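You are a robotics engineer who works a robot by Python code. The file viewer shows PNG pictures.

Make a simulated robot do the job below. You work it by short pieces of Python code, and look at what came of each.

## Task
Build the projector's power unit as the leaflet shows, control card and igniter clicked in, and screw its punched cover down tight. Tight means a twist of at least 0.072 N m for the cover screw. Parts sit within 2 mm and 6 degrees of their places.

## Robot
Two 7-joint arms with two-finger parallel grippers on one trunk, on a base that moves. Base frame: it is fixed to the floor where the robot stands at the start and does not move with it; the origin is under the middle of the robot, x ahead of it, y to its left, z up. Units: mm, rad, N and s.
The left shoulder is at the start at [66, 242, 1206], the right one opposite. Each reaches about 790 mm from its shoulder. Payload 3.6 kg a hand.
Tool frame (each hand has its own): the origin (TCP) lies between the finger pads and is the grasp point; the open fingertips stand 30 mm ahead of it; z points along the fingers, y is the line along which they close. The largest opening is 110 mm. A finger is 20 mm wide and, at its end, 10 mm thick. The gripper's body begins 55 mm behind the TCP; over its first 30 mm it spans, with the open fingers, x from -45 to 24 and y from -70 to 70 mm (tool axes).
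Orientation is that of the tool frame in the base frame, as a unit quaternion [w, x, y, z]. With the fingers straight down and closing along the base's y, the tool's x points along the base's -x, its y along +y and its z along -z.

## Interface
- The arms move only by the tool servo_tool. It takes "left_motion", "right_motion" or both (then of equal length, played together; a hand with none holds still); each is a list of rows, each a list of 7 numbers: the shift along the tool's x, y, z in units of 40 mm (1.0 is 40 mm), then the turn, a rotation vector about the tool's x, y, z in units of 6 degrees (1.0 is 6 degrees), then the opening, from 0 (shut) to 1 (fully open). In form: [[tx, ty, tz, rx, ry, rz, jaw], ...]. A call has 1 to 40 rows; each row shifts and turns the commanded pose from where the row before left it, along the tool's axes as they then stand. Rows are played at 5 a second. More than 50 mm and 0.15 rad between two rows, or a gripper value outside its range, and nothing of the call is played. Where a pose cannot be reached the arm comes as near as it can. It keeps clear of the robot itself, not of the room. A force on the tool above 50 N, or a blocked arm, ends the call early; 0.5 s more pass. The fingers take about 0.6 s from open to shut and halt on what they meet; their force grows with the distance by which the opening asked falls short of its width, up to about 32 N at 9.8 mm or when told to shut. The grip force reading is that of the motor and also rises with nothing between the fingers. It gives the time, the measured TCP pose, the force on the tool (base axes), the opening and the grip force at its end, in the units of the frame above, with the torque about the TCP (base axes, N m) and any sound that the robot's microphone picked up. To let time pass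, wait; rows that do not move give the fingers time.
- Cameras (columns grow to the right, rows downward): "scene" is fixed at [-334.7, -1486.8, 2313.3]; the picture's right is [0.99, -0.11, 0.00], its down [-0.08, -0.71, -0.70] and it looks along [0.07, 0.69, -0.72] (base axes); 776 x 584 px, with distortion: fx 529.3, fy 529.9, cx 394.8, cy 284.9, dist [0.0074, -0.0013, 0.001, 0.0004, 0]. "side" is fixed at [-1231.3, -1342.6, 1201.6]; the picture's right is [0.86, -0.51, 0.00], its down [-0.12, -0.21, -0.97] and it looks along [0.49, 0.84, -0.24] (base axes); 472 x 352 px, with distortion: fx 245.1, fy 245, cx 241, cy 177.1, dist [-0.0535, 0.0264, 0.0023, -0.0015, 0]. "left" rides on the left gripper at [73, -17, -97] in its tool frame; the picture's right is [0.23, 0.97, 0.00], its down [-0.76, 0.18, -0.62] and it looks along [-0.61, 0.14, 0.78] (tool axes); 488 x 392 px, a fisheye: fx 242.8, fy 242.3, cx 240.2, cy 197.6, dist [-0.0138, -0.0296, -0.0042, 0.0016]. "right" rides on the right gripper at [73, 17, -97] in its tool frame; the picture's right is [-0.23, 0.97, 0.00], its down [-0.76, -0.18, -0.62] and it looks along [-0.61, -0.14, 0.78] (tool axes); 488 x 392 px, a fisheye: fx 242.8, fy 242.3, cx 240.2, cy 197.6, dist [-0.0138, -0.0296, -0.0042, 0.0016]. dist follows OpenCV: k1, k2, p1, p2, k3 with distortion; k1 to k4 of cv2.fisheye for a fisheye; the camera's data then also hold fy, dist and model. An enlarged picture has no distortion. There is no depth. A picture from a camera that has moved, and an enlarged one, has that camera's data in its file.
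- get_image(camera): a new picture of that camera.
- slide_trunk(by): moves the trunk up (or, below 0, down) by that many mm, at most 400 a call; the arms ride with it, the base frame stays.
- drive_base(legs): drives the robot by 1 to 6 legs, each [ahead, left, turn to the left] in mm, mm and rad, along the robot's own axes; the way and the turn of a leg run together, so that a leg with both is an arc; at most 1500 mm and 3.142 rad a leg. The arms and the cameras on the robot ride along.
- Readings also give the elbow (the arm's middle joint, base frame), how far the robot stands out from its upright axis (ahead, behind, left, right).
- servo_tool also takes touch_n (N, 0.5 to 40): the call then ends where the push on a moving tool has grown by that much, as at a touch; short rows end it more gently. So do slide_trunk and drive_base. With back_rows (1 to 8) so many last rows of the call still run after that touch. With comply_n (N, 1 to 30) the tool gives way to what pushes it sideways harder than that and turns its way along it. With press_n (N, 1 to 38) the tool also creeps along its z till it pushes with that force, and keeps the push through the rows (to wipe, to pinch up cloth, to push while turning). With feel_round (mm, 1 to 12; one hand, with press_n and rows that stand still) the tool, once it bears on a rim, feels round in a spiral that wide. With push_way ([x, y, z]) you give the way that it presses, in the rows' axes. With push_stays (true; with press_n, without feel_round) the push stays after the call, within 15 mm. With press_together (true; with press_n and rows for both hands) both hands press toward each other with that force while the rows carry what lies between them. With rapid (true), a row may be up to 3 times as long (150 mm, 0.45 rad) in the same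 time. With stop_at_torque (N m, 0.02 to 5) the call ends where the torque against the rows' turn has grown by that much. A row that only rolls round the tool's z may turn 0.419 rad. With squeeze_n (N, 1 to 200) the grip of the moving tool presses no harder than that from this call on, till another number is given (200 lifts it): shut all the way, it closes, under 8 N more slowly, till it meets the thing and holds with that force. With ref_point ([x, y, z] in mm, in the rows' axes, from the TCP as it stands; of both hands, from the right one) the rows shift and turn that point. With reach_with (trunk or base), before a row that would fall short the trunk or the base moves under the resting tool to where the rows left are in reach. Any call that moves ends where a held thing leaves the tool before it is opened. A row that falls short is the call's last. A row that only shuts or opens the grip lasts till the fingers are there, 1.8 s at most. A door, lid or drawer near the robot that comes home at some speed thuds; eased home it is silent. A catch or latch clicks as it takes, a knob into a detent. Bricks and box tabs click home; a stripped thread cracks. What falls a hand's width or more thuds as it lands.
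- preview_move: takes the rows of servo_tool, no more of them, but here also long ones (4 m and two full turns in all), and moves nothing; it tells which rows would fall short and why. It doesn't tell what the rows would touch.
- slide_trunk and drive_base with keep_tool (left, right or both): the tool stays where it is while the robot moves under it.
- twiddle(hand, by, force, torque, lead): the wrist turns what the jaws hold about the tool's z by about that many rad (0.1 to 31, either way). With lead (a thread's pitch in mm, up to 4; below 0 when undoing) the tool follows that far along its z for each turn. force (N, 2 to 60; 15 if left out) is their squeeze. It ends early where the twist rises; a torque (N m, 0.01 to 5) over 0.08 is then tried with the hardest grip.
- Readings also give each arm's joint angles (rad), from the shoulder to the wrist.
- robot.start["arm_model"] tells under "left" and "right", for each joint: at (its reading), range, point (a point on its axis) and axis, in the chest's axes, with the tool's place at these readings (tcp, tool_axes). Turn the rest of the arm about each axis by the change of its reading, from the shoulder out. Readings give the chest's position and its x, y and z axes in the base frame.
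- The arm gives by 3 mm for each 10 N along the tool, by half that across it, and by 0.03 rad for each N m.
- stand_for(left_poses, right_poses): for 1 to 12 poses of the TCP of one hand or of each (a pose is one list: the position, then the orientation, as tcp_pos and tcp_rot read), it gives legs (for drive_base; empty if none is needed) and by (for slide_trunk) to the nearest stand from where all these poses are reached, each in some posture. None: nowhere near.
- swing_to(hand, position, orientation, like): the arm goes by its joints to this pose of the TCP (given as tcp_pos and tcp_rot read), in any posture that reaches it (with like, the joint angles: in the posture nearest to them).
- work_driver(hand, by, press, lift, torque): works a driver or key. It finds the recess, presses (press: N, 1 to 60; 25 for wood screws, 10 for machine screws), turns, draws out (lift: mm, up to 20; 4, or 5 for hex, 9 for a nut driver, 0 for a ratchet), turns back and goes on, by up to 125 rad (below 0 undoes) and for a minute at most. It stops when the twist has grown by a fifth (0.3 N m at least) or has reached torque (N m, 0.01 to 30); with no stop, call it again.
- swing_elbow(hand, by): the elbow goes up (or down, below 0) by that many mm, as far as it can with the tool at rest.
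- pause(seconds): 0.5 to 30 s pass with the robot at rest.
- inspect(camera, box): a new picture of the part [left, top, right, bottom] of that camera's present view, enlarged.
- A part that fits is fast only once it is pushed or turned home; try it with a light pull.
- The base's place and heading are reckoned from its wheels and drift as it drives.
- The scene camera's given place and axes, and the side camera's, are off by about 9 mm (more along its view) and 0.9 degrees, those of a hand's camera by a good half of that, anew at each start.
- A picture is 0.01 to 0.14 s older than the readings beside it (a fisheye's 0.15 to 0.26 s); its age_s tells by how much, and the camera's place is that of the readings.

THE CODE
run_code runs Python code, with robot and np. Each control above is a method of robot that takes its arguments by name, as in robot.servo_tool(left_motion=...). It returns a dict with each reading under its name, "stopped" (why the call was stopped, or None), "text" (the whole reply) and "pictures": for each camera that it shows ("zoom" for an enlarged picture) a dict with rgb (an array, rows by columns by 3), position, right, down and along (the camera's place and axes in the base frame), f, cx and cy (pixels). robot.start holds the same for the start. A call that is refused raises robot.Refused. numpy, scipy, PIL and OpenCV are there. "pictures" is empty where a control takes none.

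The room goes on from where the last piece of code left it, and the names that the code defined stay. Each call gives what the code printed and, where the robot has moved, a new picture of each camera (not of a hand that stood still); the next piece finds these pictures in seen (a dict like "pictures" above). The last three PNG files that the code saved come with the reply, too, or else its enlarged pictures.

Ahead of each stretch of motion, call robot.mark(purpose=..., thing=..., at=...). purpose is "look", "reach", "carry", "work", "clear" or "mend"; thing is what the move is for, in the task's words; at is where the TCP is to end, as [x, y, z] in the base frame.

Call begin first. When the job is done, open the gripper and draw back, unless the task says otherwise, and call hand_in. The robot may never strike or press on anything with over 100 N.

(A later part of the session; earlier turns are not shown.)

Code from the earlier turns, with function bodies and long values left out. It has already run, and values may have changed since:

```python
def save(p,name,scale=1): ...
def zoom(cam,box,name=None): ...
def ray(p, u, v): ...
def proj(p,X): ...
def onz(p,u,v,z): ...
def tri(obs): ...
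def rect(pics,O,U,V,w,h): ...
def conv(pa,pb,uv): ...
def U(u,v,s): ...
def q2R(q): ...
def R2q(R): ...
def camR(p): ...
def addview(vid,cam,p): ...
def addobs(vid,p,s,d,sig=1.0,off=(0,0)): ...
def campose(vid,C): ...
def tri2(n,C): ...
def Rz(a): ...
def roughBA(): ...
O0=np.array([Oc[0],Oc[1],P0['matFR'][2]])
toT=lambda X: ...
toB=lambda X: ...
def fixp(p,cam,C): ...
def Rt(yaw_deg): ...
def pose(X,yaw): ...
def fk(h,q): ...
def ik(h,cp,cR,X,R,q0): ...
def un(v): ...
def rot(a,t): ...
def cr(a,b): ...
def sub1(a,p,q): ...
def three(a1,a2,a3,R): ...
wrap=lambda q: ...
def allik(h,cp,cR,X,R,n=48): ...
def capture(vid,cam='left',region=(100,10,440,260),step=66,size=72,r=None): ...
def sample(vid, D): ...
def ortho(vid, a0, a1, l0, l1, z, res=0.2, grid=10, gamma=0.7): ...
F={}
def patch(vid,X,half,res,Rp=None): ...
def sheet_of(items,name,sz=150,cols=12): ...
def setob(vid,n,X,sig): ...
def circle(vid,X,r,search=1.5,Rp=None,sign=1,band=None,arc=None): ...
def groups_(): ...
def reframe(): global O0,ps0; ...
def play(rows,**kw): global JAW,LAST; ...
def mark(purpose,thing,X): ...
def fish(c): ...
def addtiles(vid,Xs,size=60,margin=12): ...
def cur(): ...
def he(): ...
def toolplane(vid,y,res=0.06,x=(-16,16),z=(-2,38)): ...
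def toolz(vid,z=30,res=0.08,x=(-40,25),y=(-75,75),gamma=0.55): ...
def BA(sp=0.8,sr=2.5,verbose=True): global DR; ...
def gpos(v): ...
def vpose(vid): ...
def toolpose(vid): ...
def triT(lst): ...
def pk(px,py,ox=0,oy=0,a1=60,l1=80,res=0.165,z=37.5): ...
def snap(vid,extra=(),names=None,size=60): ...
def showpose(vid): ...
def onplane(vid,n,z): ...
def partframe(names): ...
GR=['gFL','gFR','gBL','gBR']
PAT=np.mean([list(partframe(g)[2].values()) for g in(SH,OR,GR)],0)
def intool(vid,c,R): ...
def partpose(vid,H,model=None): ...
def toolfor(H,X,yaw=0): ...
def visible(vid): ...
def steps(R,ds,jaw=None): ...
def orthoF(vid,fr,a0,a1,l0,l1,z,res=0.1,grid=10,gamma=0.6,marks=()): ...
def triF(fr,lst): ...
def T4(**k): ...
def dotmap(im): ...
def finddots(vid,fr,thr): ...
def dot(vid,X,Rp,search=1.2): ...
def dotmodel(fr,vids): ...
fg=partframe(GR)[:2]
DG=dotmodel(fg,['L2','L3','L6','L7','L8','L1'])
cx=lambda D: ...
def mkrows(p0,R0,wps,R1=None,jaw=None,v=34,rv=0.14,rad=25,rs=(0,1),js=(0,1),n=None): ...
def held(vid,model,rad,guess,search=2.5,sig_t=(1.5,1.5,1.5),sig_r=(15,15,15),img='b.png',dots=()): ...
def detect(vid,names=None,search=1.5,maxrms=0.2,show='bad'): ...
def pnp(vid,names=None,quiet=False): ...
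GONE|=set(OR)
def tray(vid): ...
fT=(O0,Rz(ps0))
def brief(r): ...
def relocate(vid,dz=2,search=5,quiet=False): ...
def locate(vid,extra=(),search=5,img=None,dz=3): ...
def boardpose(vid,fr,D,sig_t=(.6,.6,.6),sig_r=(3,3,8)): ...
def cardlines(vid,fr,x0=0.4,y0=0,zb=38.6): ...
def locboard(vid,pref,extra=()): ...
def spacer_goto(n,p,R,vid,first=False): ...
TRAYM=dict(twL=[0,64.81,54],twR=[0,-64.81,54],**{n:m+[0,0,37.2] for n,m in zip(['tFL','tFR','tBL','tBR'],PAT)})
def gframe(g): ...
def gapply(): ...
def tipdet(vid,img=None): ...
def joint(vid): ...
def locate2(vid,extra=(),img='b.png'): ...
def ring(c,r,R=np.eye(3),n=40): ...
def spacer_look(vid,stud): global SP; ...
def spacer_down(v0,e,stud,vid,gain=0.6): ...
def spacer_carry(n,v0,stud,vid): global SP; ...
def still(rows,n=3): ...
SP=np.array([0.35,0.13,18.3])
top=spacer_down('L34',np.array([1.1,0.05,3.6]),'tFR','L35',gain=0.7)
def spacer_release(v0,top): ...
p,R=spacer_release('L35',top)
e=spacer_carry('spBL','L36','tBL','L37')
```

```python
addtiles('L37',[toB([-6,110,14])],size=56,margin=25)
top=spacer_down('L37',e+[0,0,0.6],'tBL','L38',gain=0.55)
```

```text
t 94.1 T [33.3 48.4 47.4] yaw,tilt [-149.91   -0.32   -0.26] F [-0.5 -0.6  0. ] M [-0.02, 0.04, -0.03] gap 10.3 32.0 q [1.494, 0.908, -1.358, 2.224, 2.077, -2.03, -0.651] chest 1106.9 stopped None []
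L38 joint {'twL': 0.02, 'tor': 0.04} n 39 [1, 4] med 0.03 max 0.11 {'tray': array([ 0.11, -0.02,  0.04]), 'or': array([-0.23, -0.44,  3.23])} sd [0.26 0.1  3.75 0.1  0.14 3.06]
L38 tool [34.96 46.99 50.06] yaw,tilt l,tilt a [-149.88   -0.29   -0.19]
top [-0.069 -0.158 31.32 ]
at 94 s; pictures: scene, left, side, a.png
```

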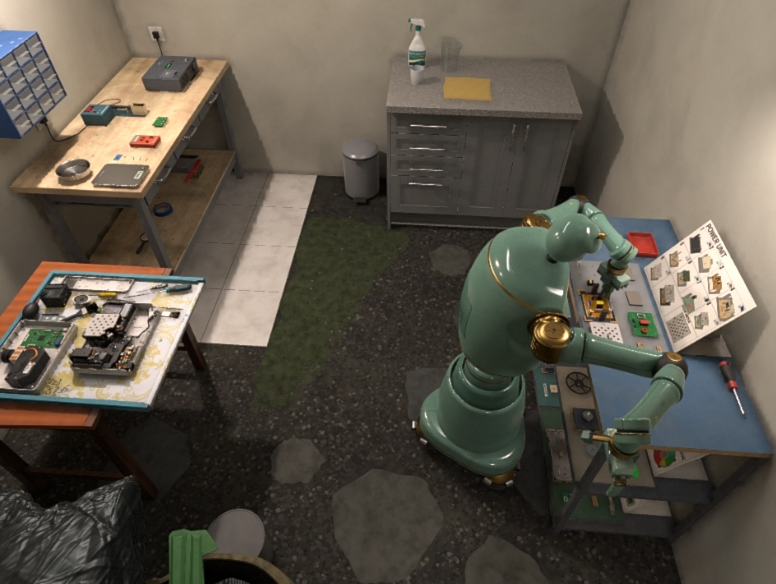

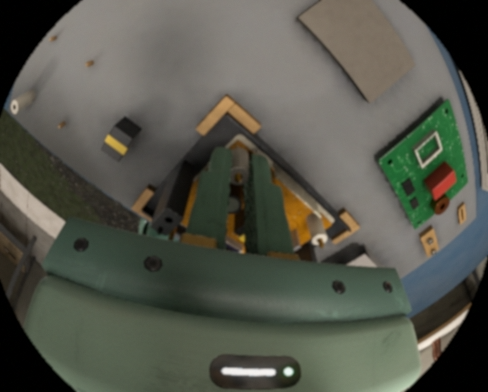

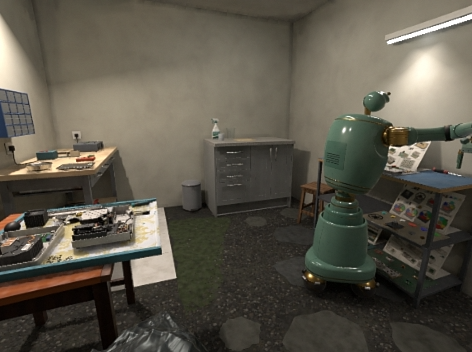

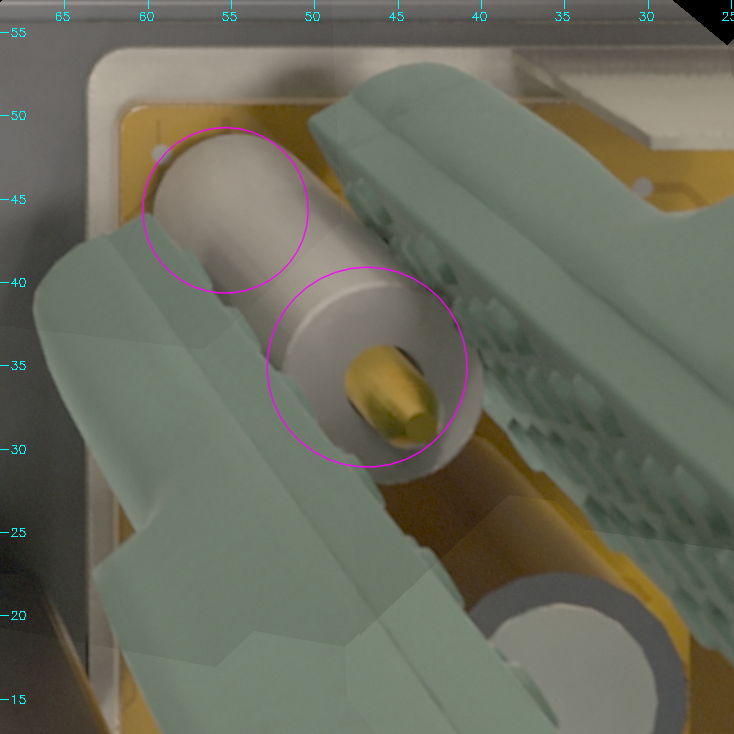

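```python
addtiles('L38',[toB([-6,110,14])],size=56,margin=25)
p,R=spacer_release('L38',top)
spacer_goto('spFL',p,R,'L39')
```

```text
t 94.6 T [34.3 47.7 46.1] yaw,tilt [-149.94   -0.1    -0.25] F [-0.8 -0.1  0.5] M [0.0, 0.03, -0.02] gap 10.3 32.3 q [1.491, 0.906, -1.36, 2.22, 2.072, -2.028, -0.654] chest 1106.9 stopped None []
t 95.3 T [34.3 47.4 46.1] yaw,tilt [-149.94   -0.08   -0.25] F [ 0.4  0.5 -0.1] M [0.02, -0.02, -0.02] gap 17.4 0.1 q [1.491, 0.906, -1.36, 2.22, 2.072, -2.028, -0.653] chest 1106.9 stopped None []
t 98.2 T [-34.7 213.2  42.9] yaw,tilt [-150.     -0.02   -0.14] F [0.6 0.2 0. ] M [0.0, -0.01, 0.03] gap 26.2 0.1 q [1.379, 1.569, -1.323, 2.368, 1.981, -1.742, -1.274] chest 1106.9 stopped None []
L39 {'gFR': 0.11, 'gBR': 0.2, 'tor': 0.02, 'spFL': 0.04} n 16 med 0.1 max 0.2 dev [ 2.  -1.1  0.8 -1.1  1.5 -1. ] tip sd [0.14 0.13 0.24]
L39 tool [-32.07 212.8   44.66] yaw,tilt l,tilt a [-149.91    0.01   -0.2 ]
spacer in tool [ 0.024 -1.872 20.587]
at 98 s; pictures: scene, left, side, a.png
```

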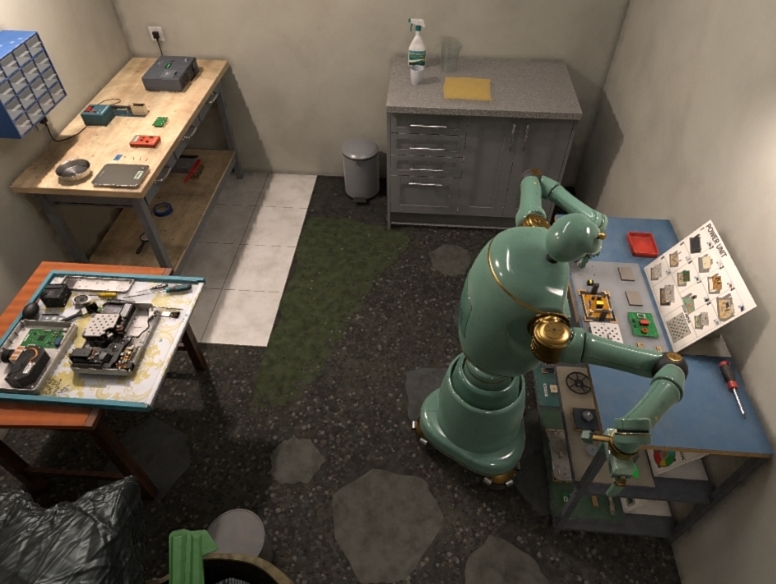

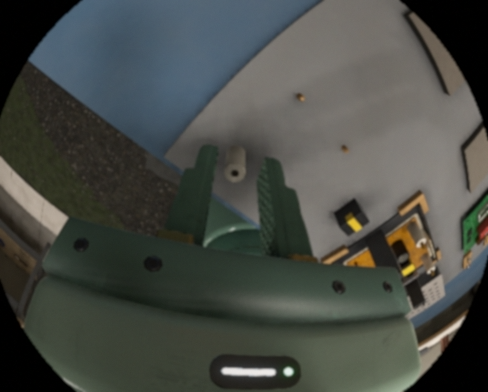

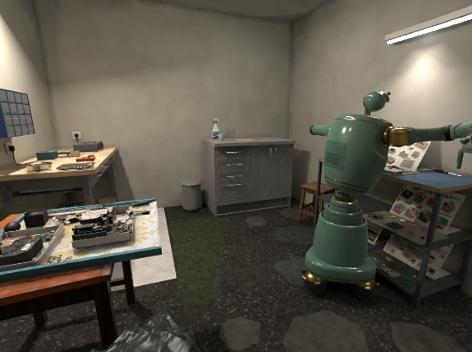

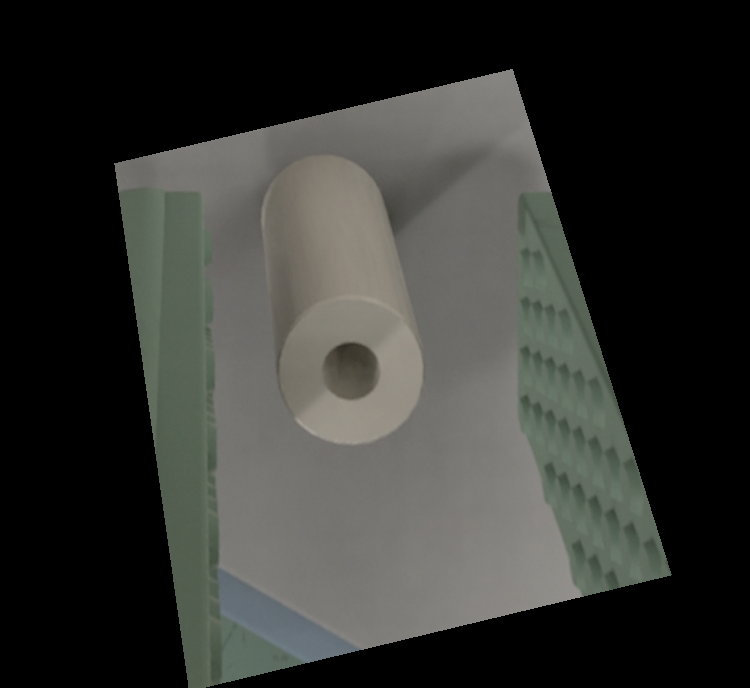

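```python
e=spacer_carry('spFL','L39','tFL','L40')
```

```text
t 98.9 T [-34.9 215.6  42.9] yaw,tilt [-149.99    0.01   -0.02] F [ 1.   0.1 -0.5] M [-0.02, 0.01, 0.02] gap 10.1 32.5 q [1.377, 1.574, -1.325, 2.367, 1.979, -1.737, -1.285] chest 1106.9 stopped None []
t 102.0 T [-36.   48.8  81.6] yaw,tilt [-149.89    0.12    0.06] F [-0.4  0.3 -0.6] M [-0.01, 0.02, 0.01] gap 10.2 32.3 q [1.593, 0.986, -1.37, 2.489, 2.222, -2.068, -0.429] chest 1106.7 stopped None []
L40 joint {'twL': 0.03, 'twR': 0.02, 'tor': 0.06, 'tBL': 0.04} n 80 [3, 20] med 0.03 max 0.14 {'tray': array([0.13, 0.04, 0.26]), 'or': array([-0.21, -0.32,  0.02])} sd [0.08 0.07 0.75 0.06 0.05 0.71]
L40 tool [-34.95  48.42  82.17] yaw,tilt l,tilt a [-149.87    0.08    0.05]
spacer top in tool [ 0.989  0.301 20.587] r 2.23 0.25
bottom - stud tip [0.79 1.82 0.38] top [ 0.82  1.8  24.38]
at 102 s; pictures: scene, left, side, b.png, a.png
```

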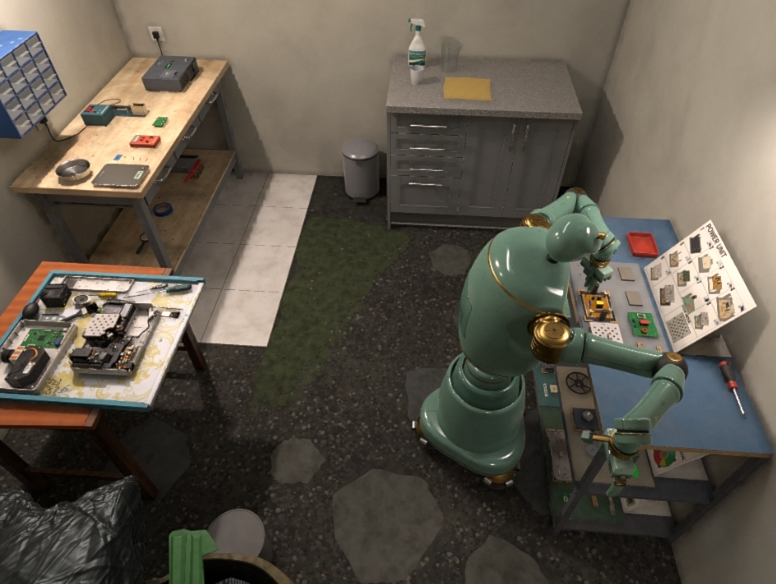

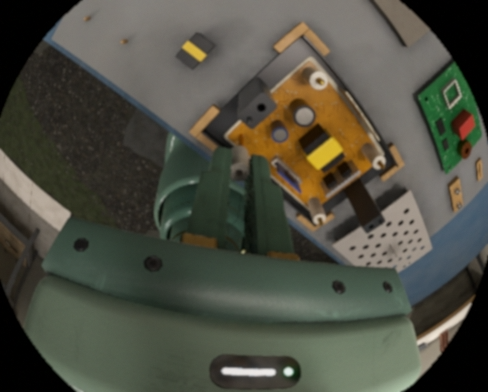

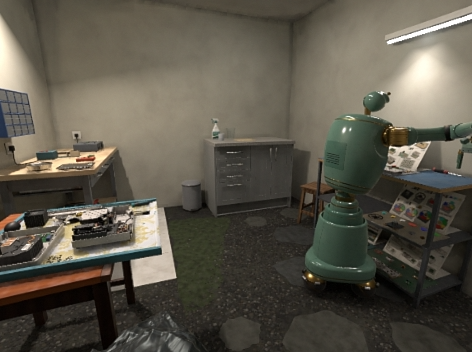

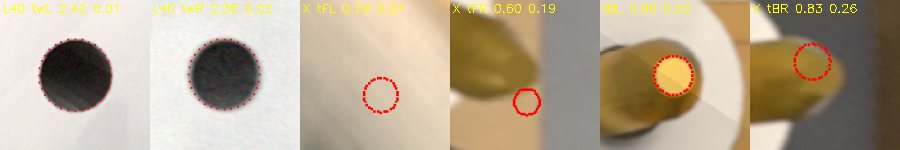

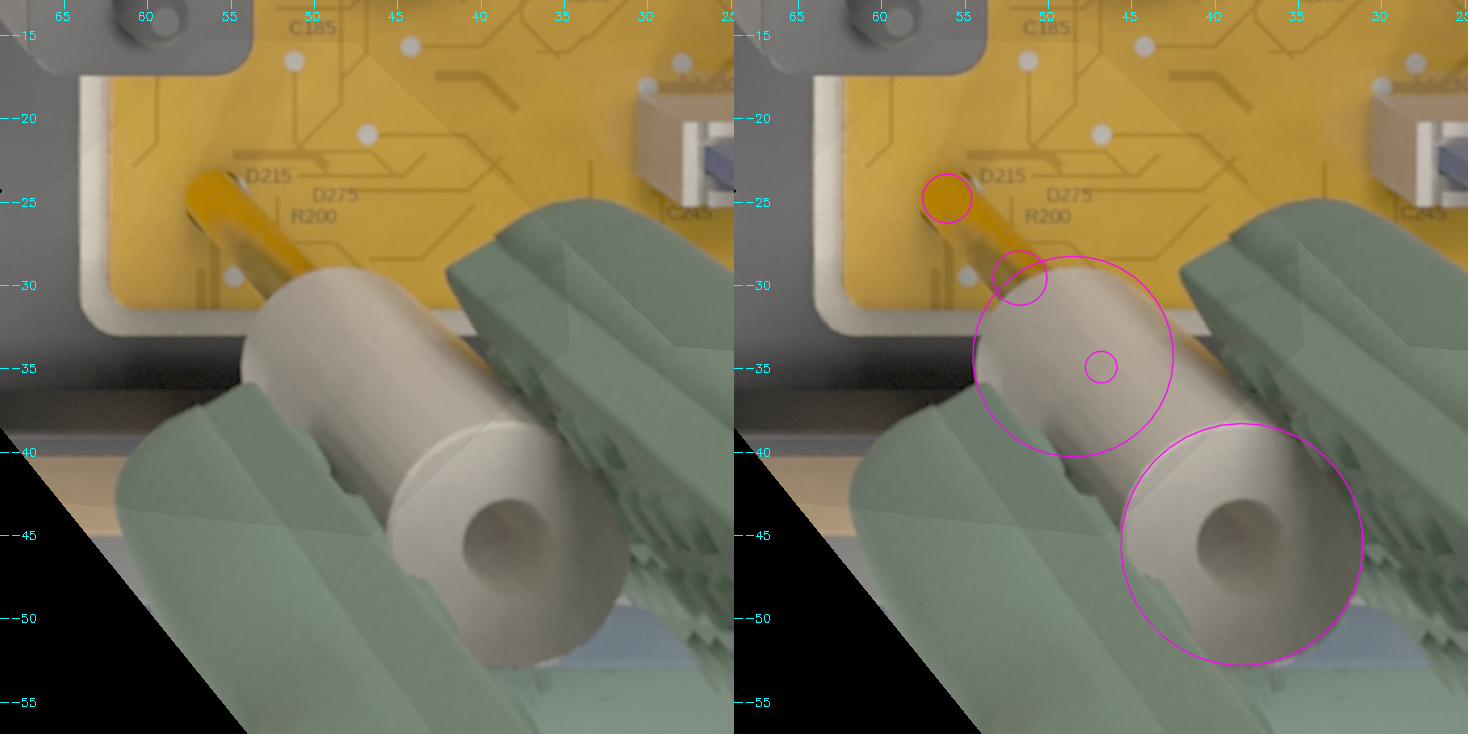

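```python
addtiles('L40',[toB([-6,110,14])],size=56,margin=25)
p,R=toolpose('L40')
r=play(still(steps(R,[[-0.2,-1.25,0.2],[0,0,-0.4],[0,0,-1.2],[0,0,-2],[-0.1,-0.1,-3.5]]+[[-0.04,0,-4.5]]*5+[[0,0,-1.8],[0,0,-1]]),1),touch_n=5)
def spacer_check(stud,vid):
    p,R=cur()
    locate2(vid,[p+R@SP,p+R@(SP+[0,0,24]),F[stud][0]-[0,0,31]],img=None)
    p,R=toolpose(vid);fr=gframe('tray');T=lambda X:fr[1].T@(X-fr[0]);m=np.array(TRAYM[stud]);top=T(p+R@SP)-[m[0],m[1],0];print('top',top)
    save(orthoF(vid,fr,m[0]-22,m[0]+22,m[1]-22,m[1]+22,29.8,0.06,5,0.5,marks=[ring([m[0],m[1],29.8],6),ring([m[0],m[1],5.8],6)]),'a.png')
    return top
top=spacer_check('tFL','L41')
save(np.vstack([np.hstack([orthoF(v,fg,-28,28,-20,55,14,0.085,5) for v in vv]) for vv in(('L2','L29'),('L16','S0'))]),'b.png')
save(np.vstack([np.hstack([orthoF(v,fT,-28,16,88,132,15,0.07,5,0.5) for v in vv]) for vv in(('L33','L37','L1'),('L40','L38','S0'))]),'c.png')
```

```text
t 104.8 T [-36.6  48.1  50.7] yaw,tilt [-149.96    0.1     0.01] F [-2.1  0.6  0.5] M [0.01, 0.04, 0.03] gap 10.2 32.1 q [1.489, 0.977, -1.393, 2.48, 2.08, -2.035, -0.456] chest 1106.7 stopped None []
L41 joint {'twL': 0.03, 'twR': 0.01, 'tor': 0.04, 'tBL': 0.06} n 52 [3, 18] med 0.04 max 0.14 {'tray': array([0.08, 0.25, 0.02]), 'or': array([-0.27, -0.12, -0.39])} sd [0.1  0.09 0.84 0.08 0.07 0.82]
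L41 tool [-35.77  46.58  52.26] yaw,tilt l,tilt a [-149.89    0.1     0.05]
top [ 0.031 -0.258 31.669]
at 105 s; pictures: scene, left, side, a.png, b.png, c.png
```

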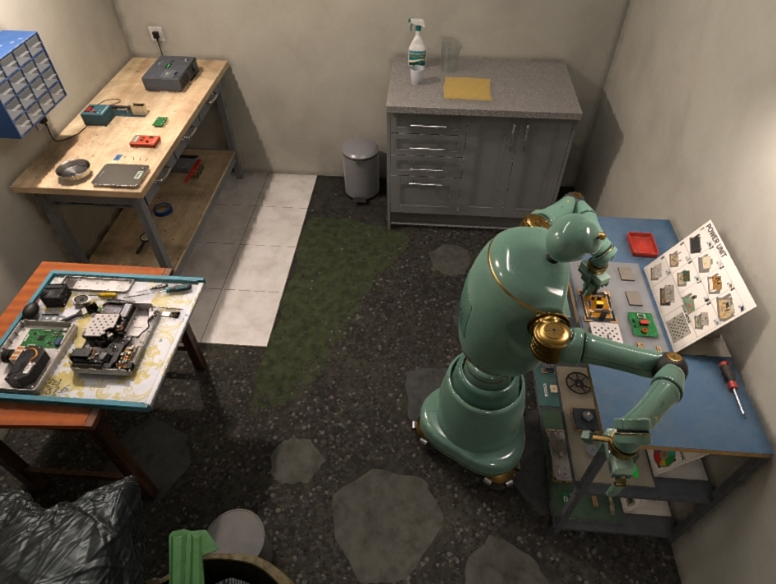

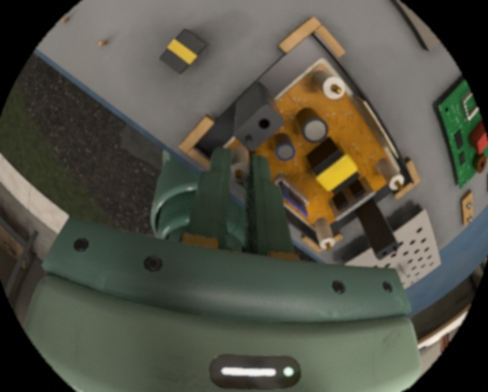

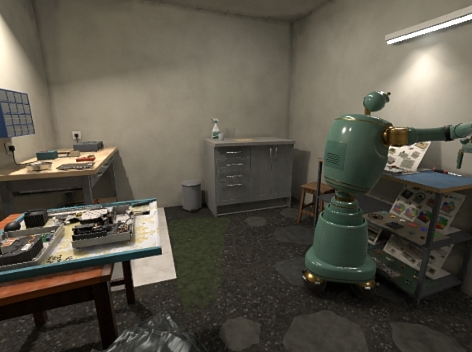

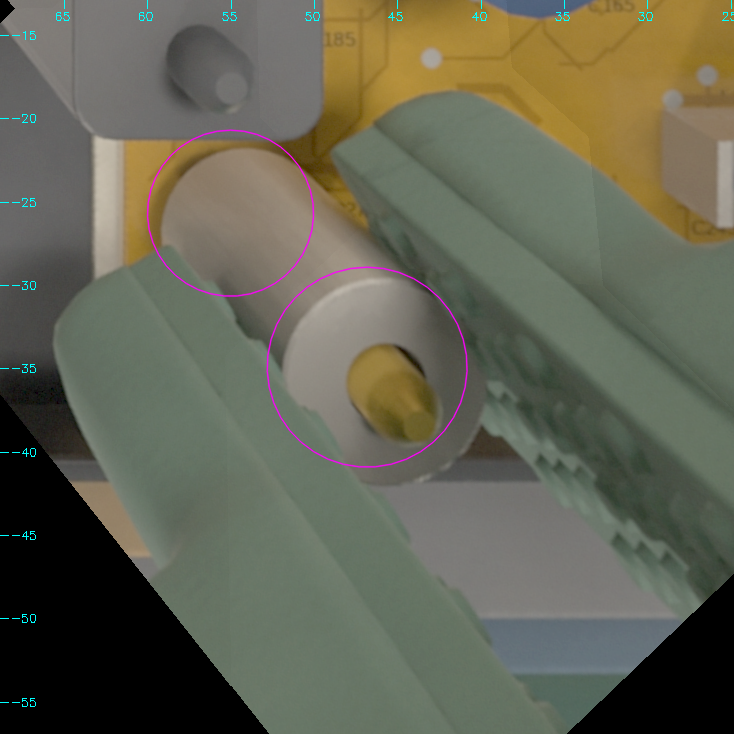

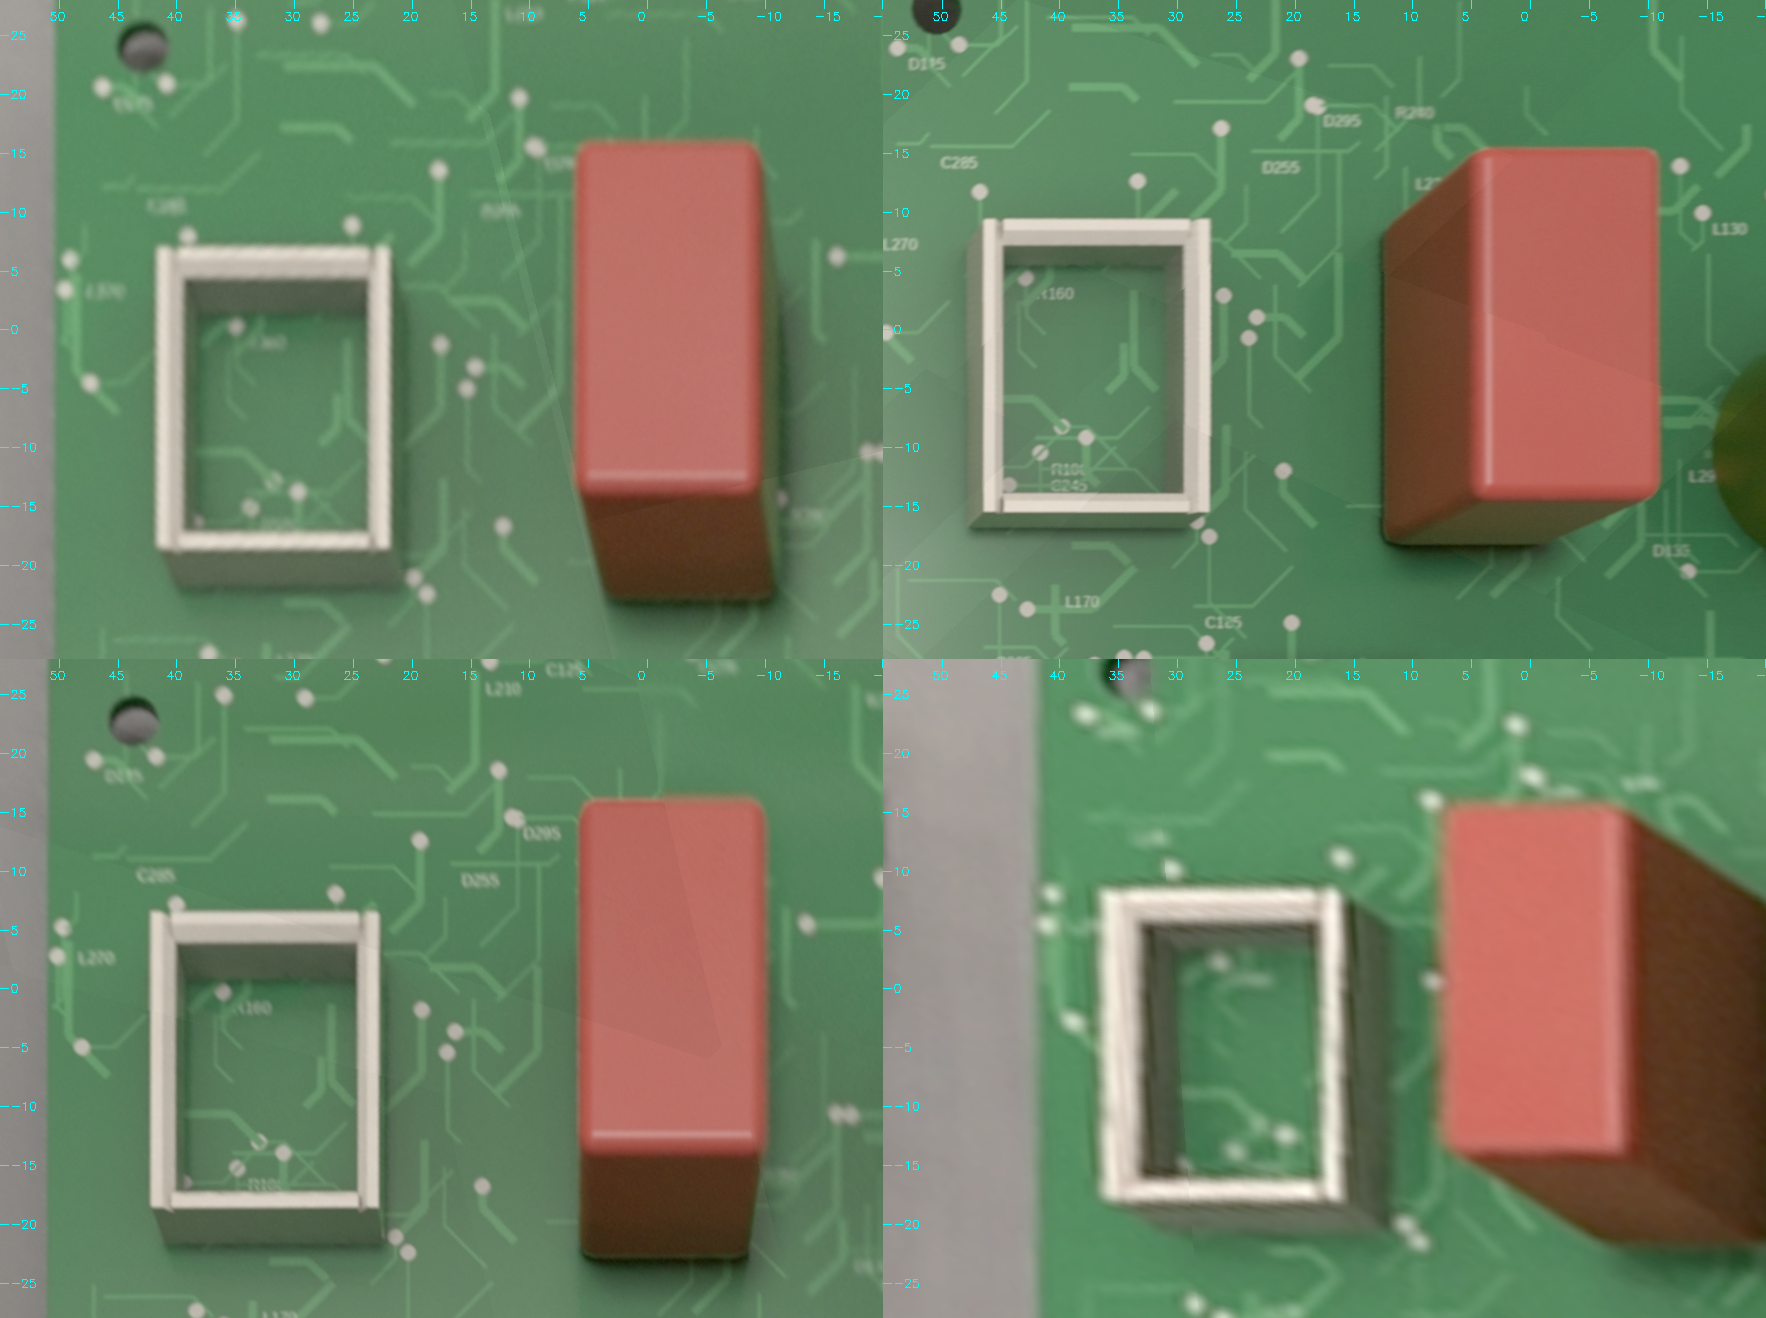

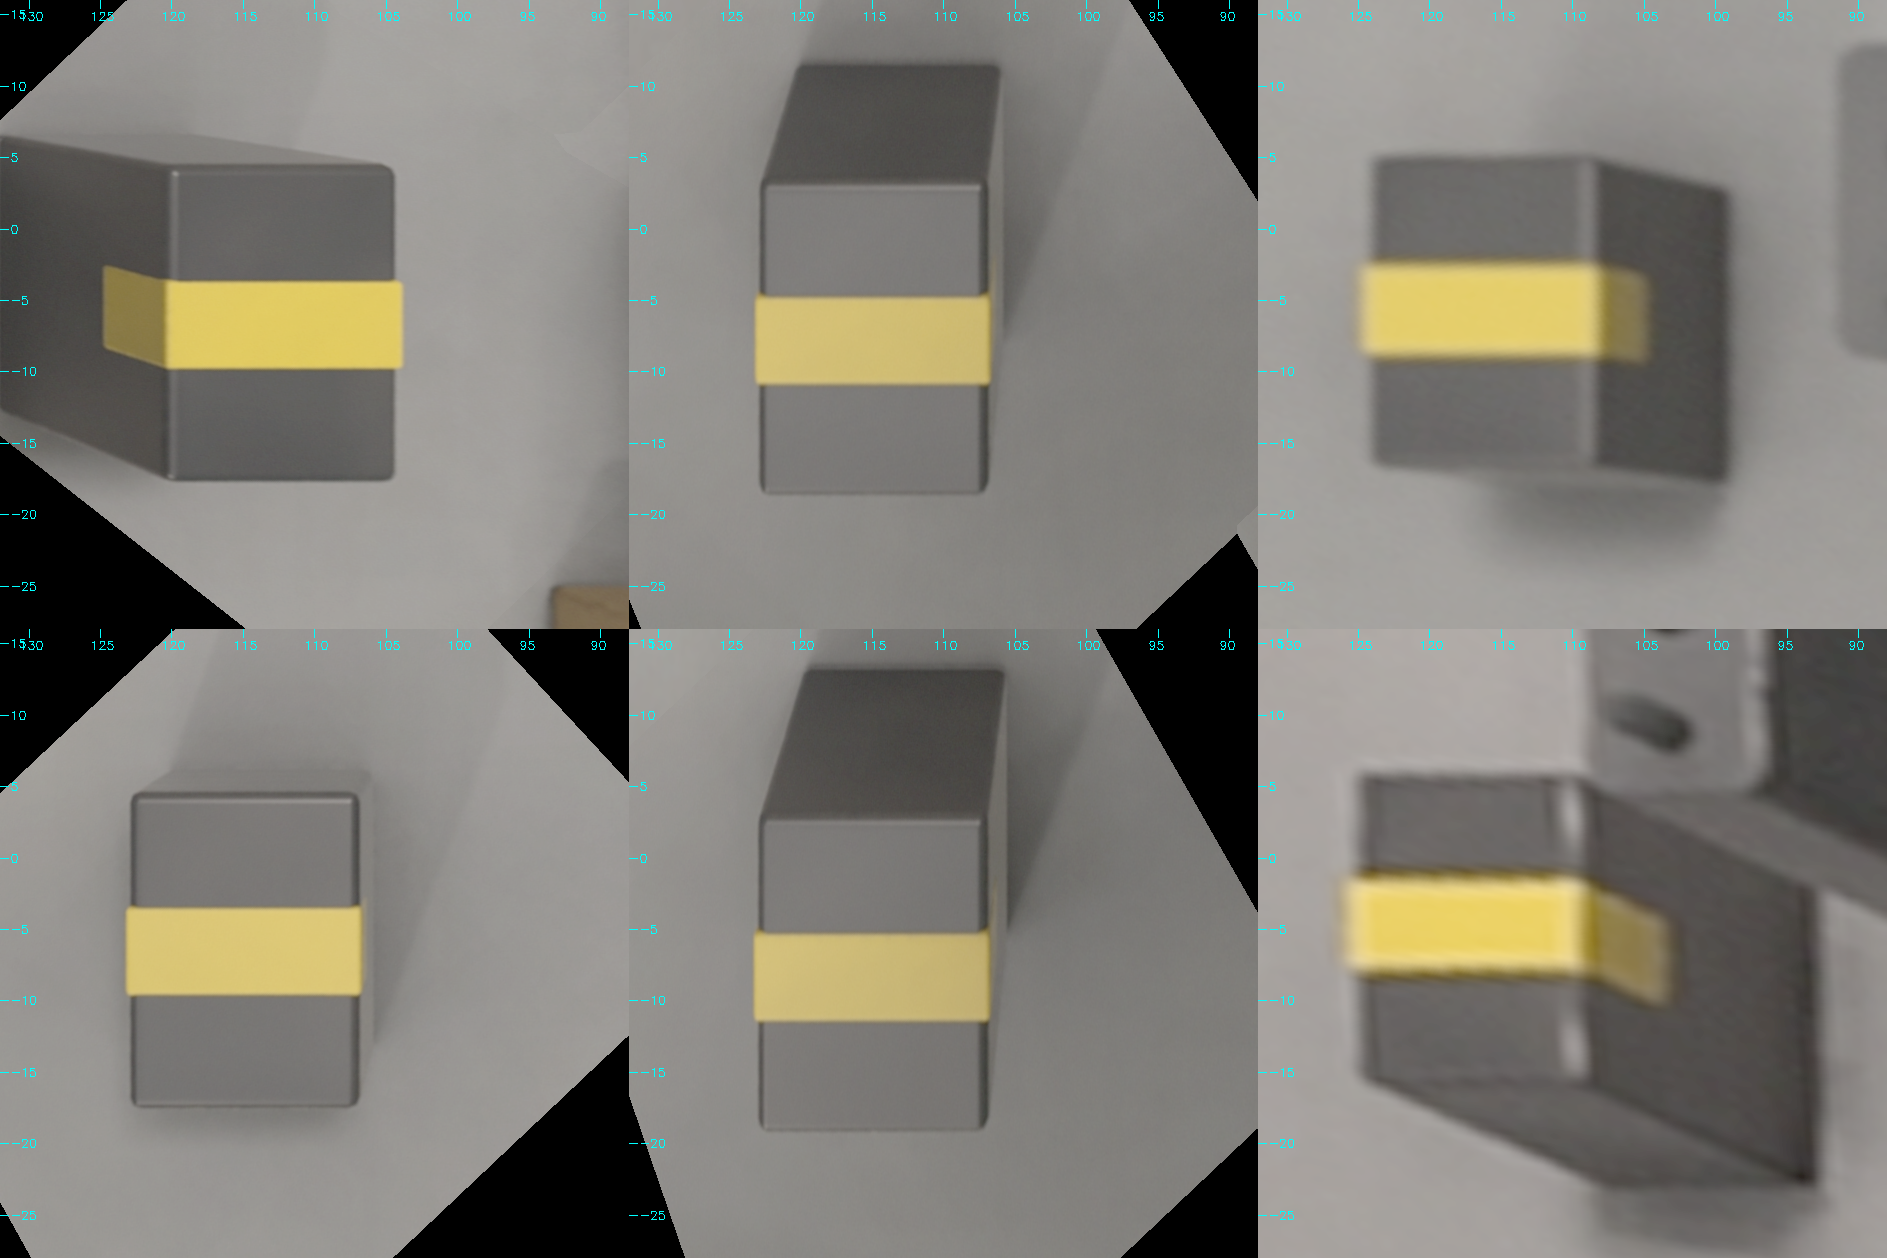

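```python
offs={'L2':(0,0),'L29':(883,0),'L16':(0,659),'S0':(883,659)}
def T4(**k): return triF(fg,[(v,pk(*p,*offs[v],a1=28,l1=55,res=0.085,z=14)) for v,p in k.items()])
print('socket',T4(L2=(156,246),L29=(983,219),L16=(150,911),S0=(1101,889)),T4(L2=(391,549),L29=(1211,512),L16=(379,1208),S0=(1343,1202)))
offs={'L33':(0,0),'L37':(629,0),'L1':(1258,0),'L40':(0,629),'L38':(629,629),'S0':(1258,629)}
def T4(**k): return triF(fT,[(v,pk(*p,*offs[v],a1=16,l1=132,res=0.07,z=15)) for v,p in k.items()])
print('band',T4(L33=(166,281),L37=(755,296),L40=(126,907),L38=(754,933)),T4(L33=(403,368),L37=(990,384),L40=(362,995),L38=(990,1021)),'foot',T4(L37=(1001,64),L38=(1006,668),L40=(372,771)))
p,R=spacer_release('L41',top)
gp_=fg[0]+fg[1]@np.array([1,-1.5,33.8])
rows=mkrows(p,R,[np.r_[p[:2],O0[2]+108],np.r_[gp_[:2],O0[2]+98],gp_+[0,0,0.8]],Rt(-90),jaw=42/110,rad=(16,24),v=32,js=(0.3,0.7),rs=(0.16,0.85))
mark('reach','green board',gp_)
r=play(still(rows))
locate2('L42',[gp_-[0,0,19]],img=None)
p,R=toolpose('L42');print(R.T@(gp_-p))
save(toolz('L42',z=19,x=(-30,40),y=(-40,40),res=0.1),'a.png')
z=zoom('scene',[575,275,635,335],'b.png')
```

```text
socket (array([13.15, 44.07,  5.53]), 0.08) (array([-13.25,  23.6 ,   5.31]), 0.17)
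band (array([ -3.04, 122.67,  18.02]), 0.06) (array([ -9.04, 106.51,  18.06]), 0.04) foot (array([  4.78, 106.72,   0.53]), 0.07)
t 105.3 T [-36.2  46.3  49.4] yaw,tilt [-149.86    0.09    0.12] F [-1.8 -0.1 -0.1] M [0.04, 0.05, -0.02] gap 10.2 32.0 q [1.485, 0.977, -1.393, 2.48, 2.075, -2.035, -0.457] chest 1106.7 stopped None []
t 105.9 T [-36.7  46.4  48.5] yaw,tilt [-149.88    0.15    0.1 ] F [-0.3  0.1  0.6] M [0.0, 0.0, 0.05] gap 17.1 0.1 q [1.484, 0.977, -1.393, 2.477, 2.075, -2.033, -0.459] chest 1106.7 stopped None []
t 109.6 T [145.2 -82.5  42.1] yaw,tilt [-90.11  -0.05   0.14] F [-0.  -0.3  1.6] M [0.03, 0.06, 0.01] gap 40.8 0.0 q [1.682, 0.382, -1.546, 1.597, 2.063, -1.888, 0.246] chest 1105.9 stopped None []
L42 joint {'twR': 0.01, 'tor': 0.03} n 59 [1, 17] med 0.03 max 0.14 {'tray': array([0.12, 0.34, 0.43]), 'or': array([-0.12, -0.04, -1.3 ])} sd [0.2  0.1  2.91 0.09 0.04 0.96]
L42 tool [144.67 -82.17  43.36] yaw,tilt l,tilt a [-90.14   0.01   0.21]
[ 0.929  2.94  -0.164]
at 110 s; pictures: scene, left, side, a.png, b.png
```

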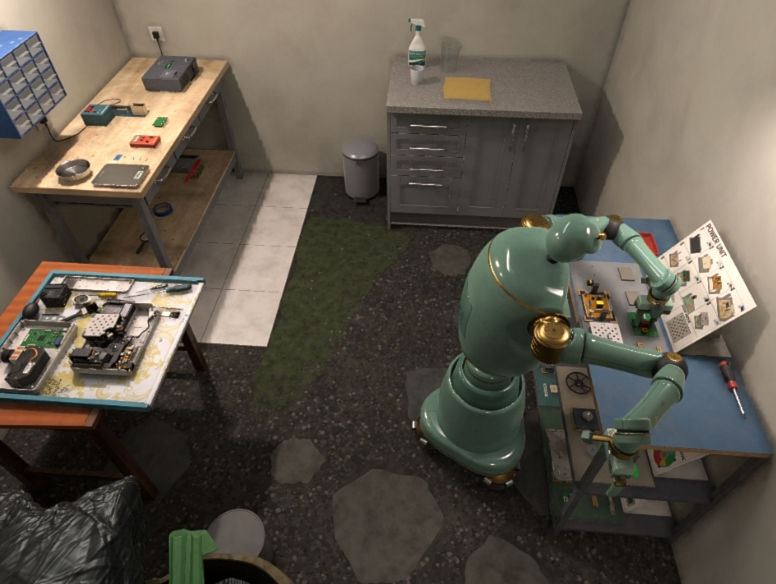

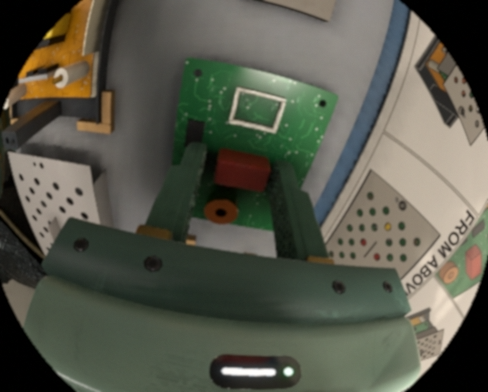

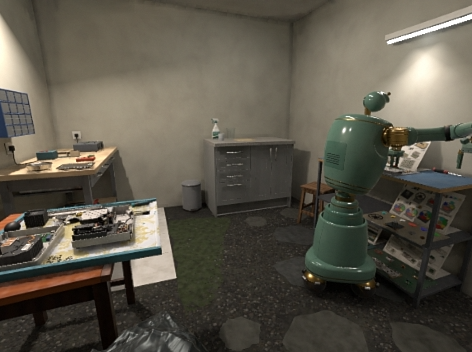

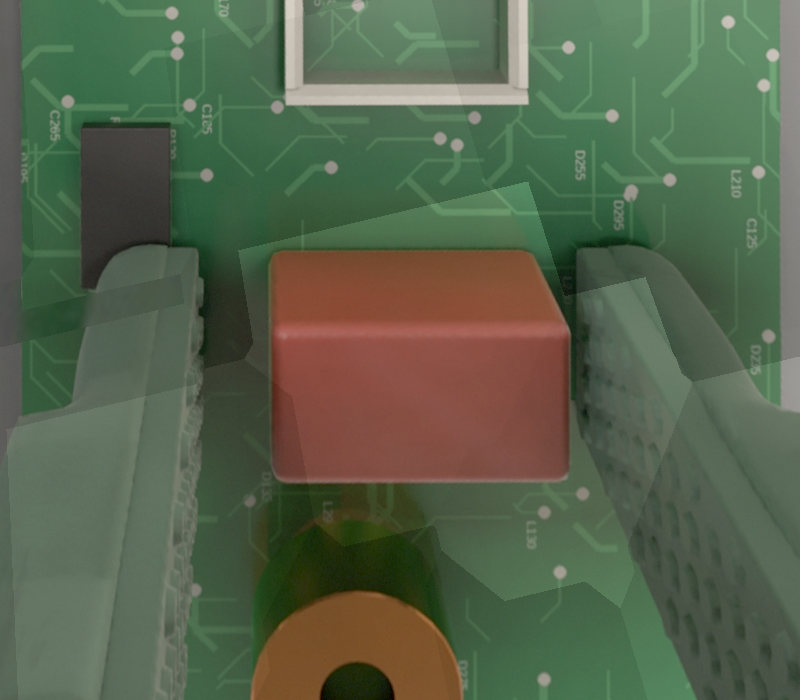

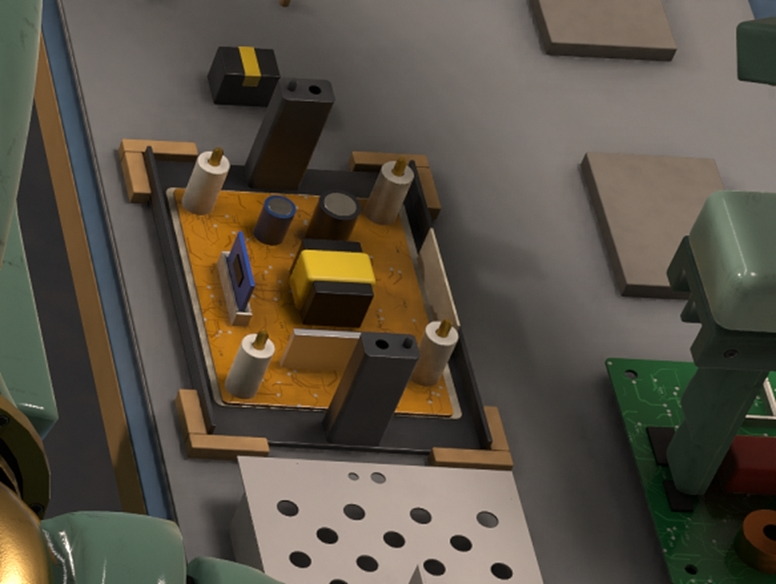

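```python
p,R=toolpose('L42')
r=play(still([[0.4/40,2.3/40,0,0,0,0,37/110],[0,0,0,0,0,0,0]],1))
assert 27<r['left_finger_gap']<32
p=gp_.copy();H=(R.T@(fg[0]-p),R.T@fg[1])
GONE|=set(GR)|{'tor'}|{n for n in F if n.startswith('dg')}
pe,Re=toolfor(H,[0,0.2,62])
mark('carry','green board',toolfor(H,[0,0,31.4])[0])
rows=steps(R,[[0,0,2],[0,0,5]])+mkrows(p+[0,0,7],R,[p+[0,0,70],pe+[0,0,18],pe],Re,rad=(22,14),v=24,rs=(0.15,0.8))
r=play(still(rows))
if not r['stopped']:
    locate2('L43',img='a.png')
    H=held('L43',PAT,2.3,H,dots=DG);partpose('L43',H,PAT)
```

```text
t 110.5 T [145.9 -81.9  41.9] yaw,tilt [-90.08   0.21   0.14] F [-1.2 -1.1  2.3] M [-0.01, 0.13, 0.05] gap 29.0 31.7 q [1.682, 0.38, -1.545, 1.587, 2.066, -1.89, 0.237] chest 1105.9 stopped None []
t 114.0 T [ 1.4 -0.6 93.2] yaw,tilt [-90.17   0.06   0.15] F [-0.7 -0.6 -0.6] M [0.03, 0.02, -0.03] gap 29.0 32.4 q [1.862, 0.777, -1.606, 2.313, 2.206, -1.881, 0.562] chest 1105.9 stopped None []
L43 joint {'twL': 0.0, 'twR': 0.0} n 6 [2, 1] med 0.01 max 0.01 {'tray': array([ 0.14,  0.38, -0.58]), 'or': array([-0.15, -0.14, -0.79])} sd [0.17 0.18 1.42 0.2  0.17 3.26]
L43 tool [ 1.44 -0.49 94.28] yaw,tilt l,tilt a [-90.15   0.05   0.16]
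held holes 1 dots 22 change [ 0.85  1.13 -0.06 -4.16  0.46  0.47] sd [0.03 0.02 0.08 2.65 1.26 0.67] cost 4.12
part [ 1.55  1.83 60.55] yaw,tilt l,tilt a [-0.02 -0.2  -0.02]
  offs [array([ 1.57,  1.84, 60.41]), array([ 1.53,  1.84, 60.45]), array([ 1.57,  1.82, 60.65]), array([ 1.54,  1.82, 60.69])]
at 114 s; pictures: scene, left, side, a.png, b.png
```

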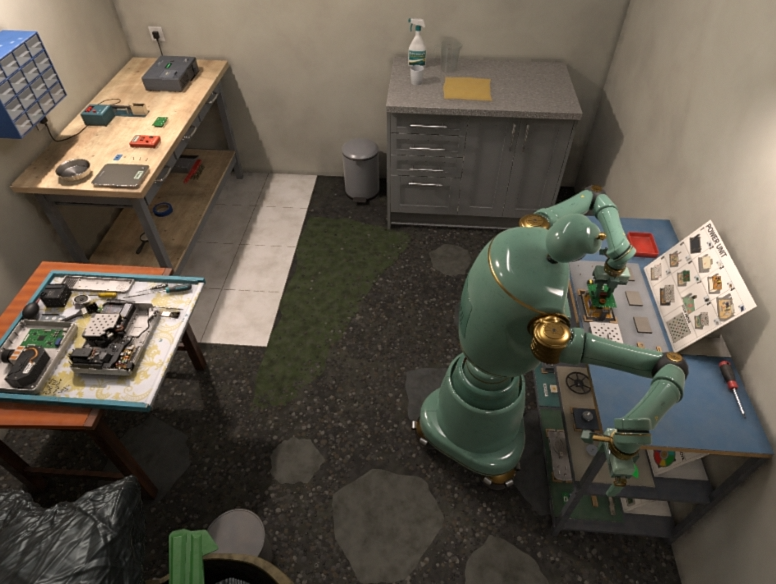

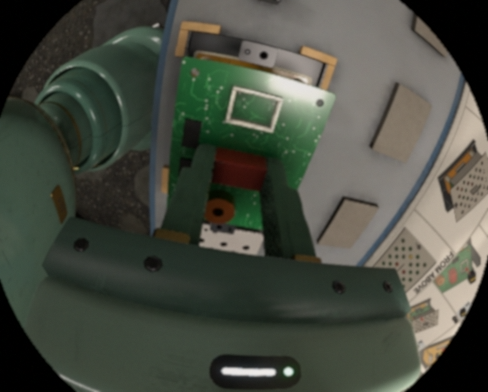

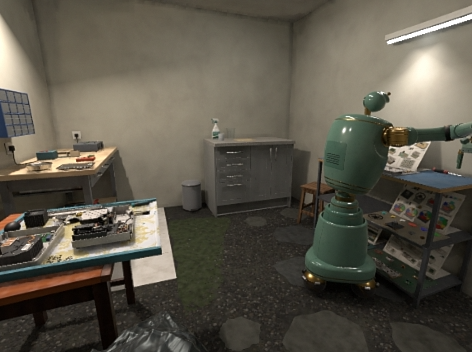

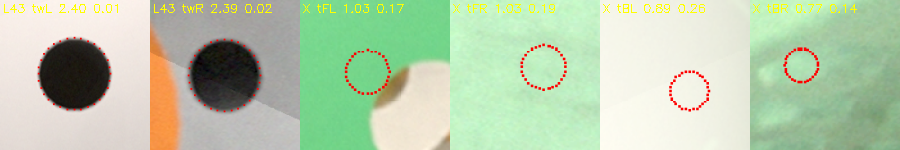

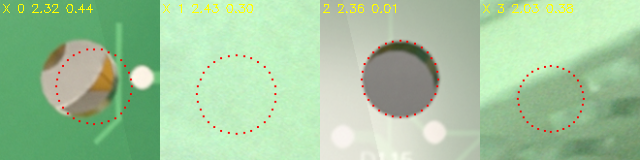

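```python
GONE|={n for n in F if n.startswith('do')}
p,R=toolpose('L43');pe,Re=toolfor(H,[0.14+0.3,0.38+0.2,41.5],0)
r=play(still(mkrows(p,R,[np.r_[pe[:2],pe[2]+13],pe],Re,v=9,rad=5,rs=(0,0.6))))
locate2('L44',img='a.png')
H=held('L44',PAT,2.3,H,dots=DG,sig_t=(.3,.3,.3),sig_r=(3,3,3));partpose('L44',H,PAT)
z=zoom('scene',[575,270,635,330],'c.png')
```

```text
t 115.5 T [-0.7 -2.2 75.9] yaw,tilt [-90.09   0.04   0.21] F [-0.  -0.4  0.1] M [-0.03, 0.0, 0.01] gap 29.0 31.8 q [1.789, 0.77, -1.599, 2.313, 2.142, -1.885, 0.572] chest 1106.2 stopped None []
L44 joint {'twL': 0.01, 'twR': 0.01, 'tFL': 0.03} n 4 [3, 0] med 0.01 max 0.03 {'tray': array([ 0.09,  0.31, -0.5 ]), 'or': array([-0.15, -0.14, -0.79])} sd [0.2  0.19 1.89 0.3  0.3  3.5 ]
L44 tool [ 0.7  -2.39 76.14] yaw,tilt l,tilt a [-90.11   0.05   0.22]
held holes 1 dots 23 change [ 0.02  0.01 -0.04 -0.35  0.8   0.13] sd [0.03 0.02 0.07 1.93 1.15 0.55] cost 2.75
part [ 0.82 -0.01 42.45] yaw,tilt l,tilt a [ 0.01 -0.22  0.08]
  offs [array([ 0.81, -0.02, 42.38]), array([ 0.83, -0.02, 42.24]), array([ 0.81, -0.01, 42.65]), array([ 0.82, -0.01, 42.53])]
at 116 s; pictures: scene, left, side, a.png, b.png, c.png
```

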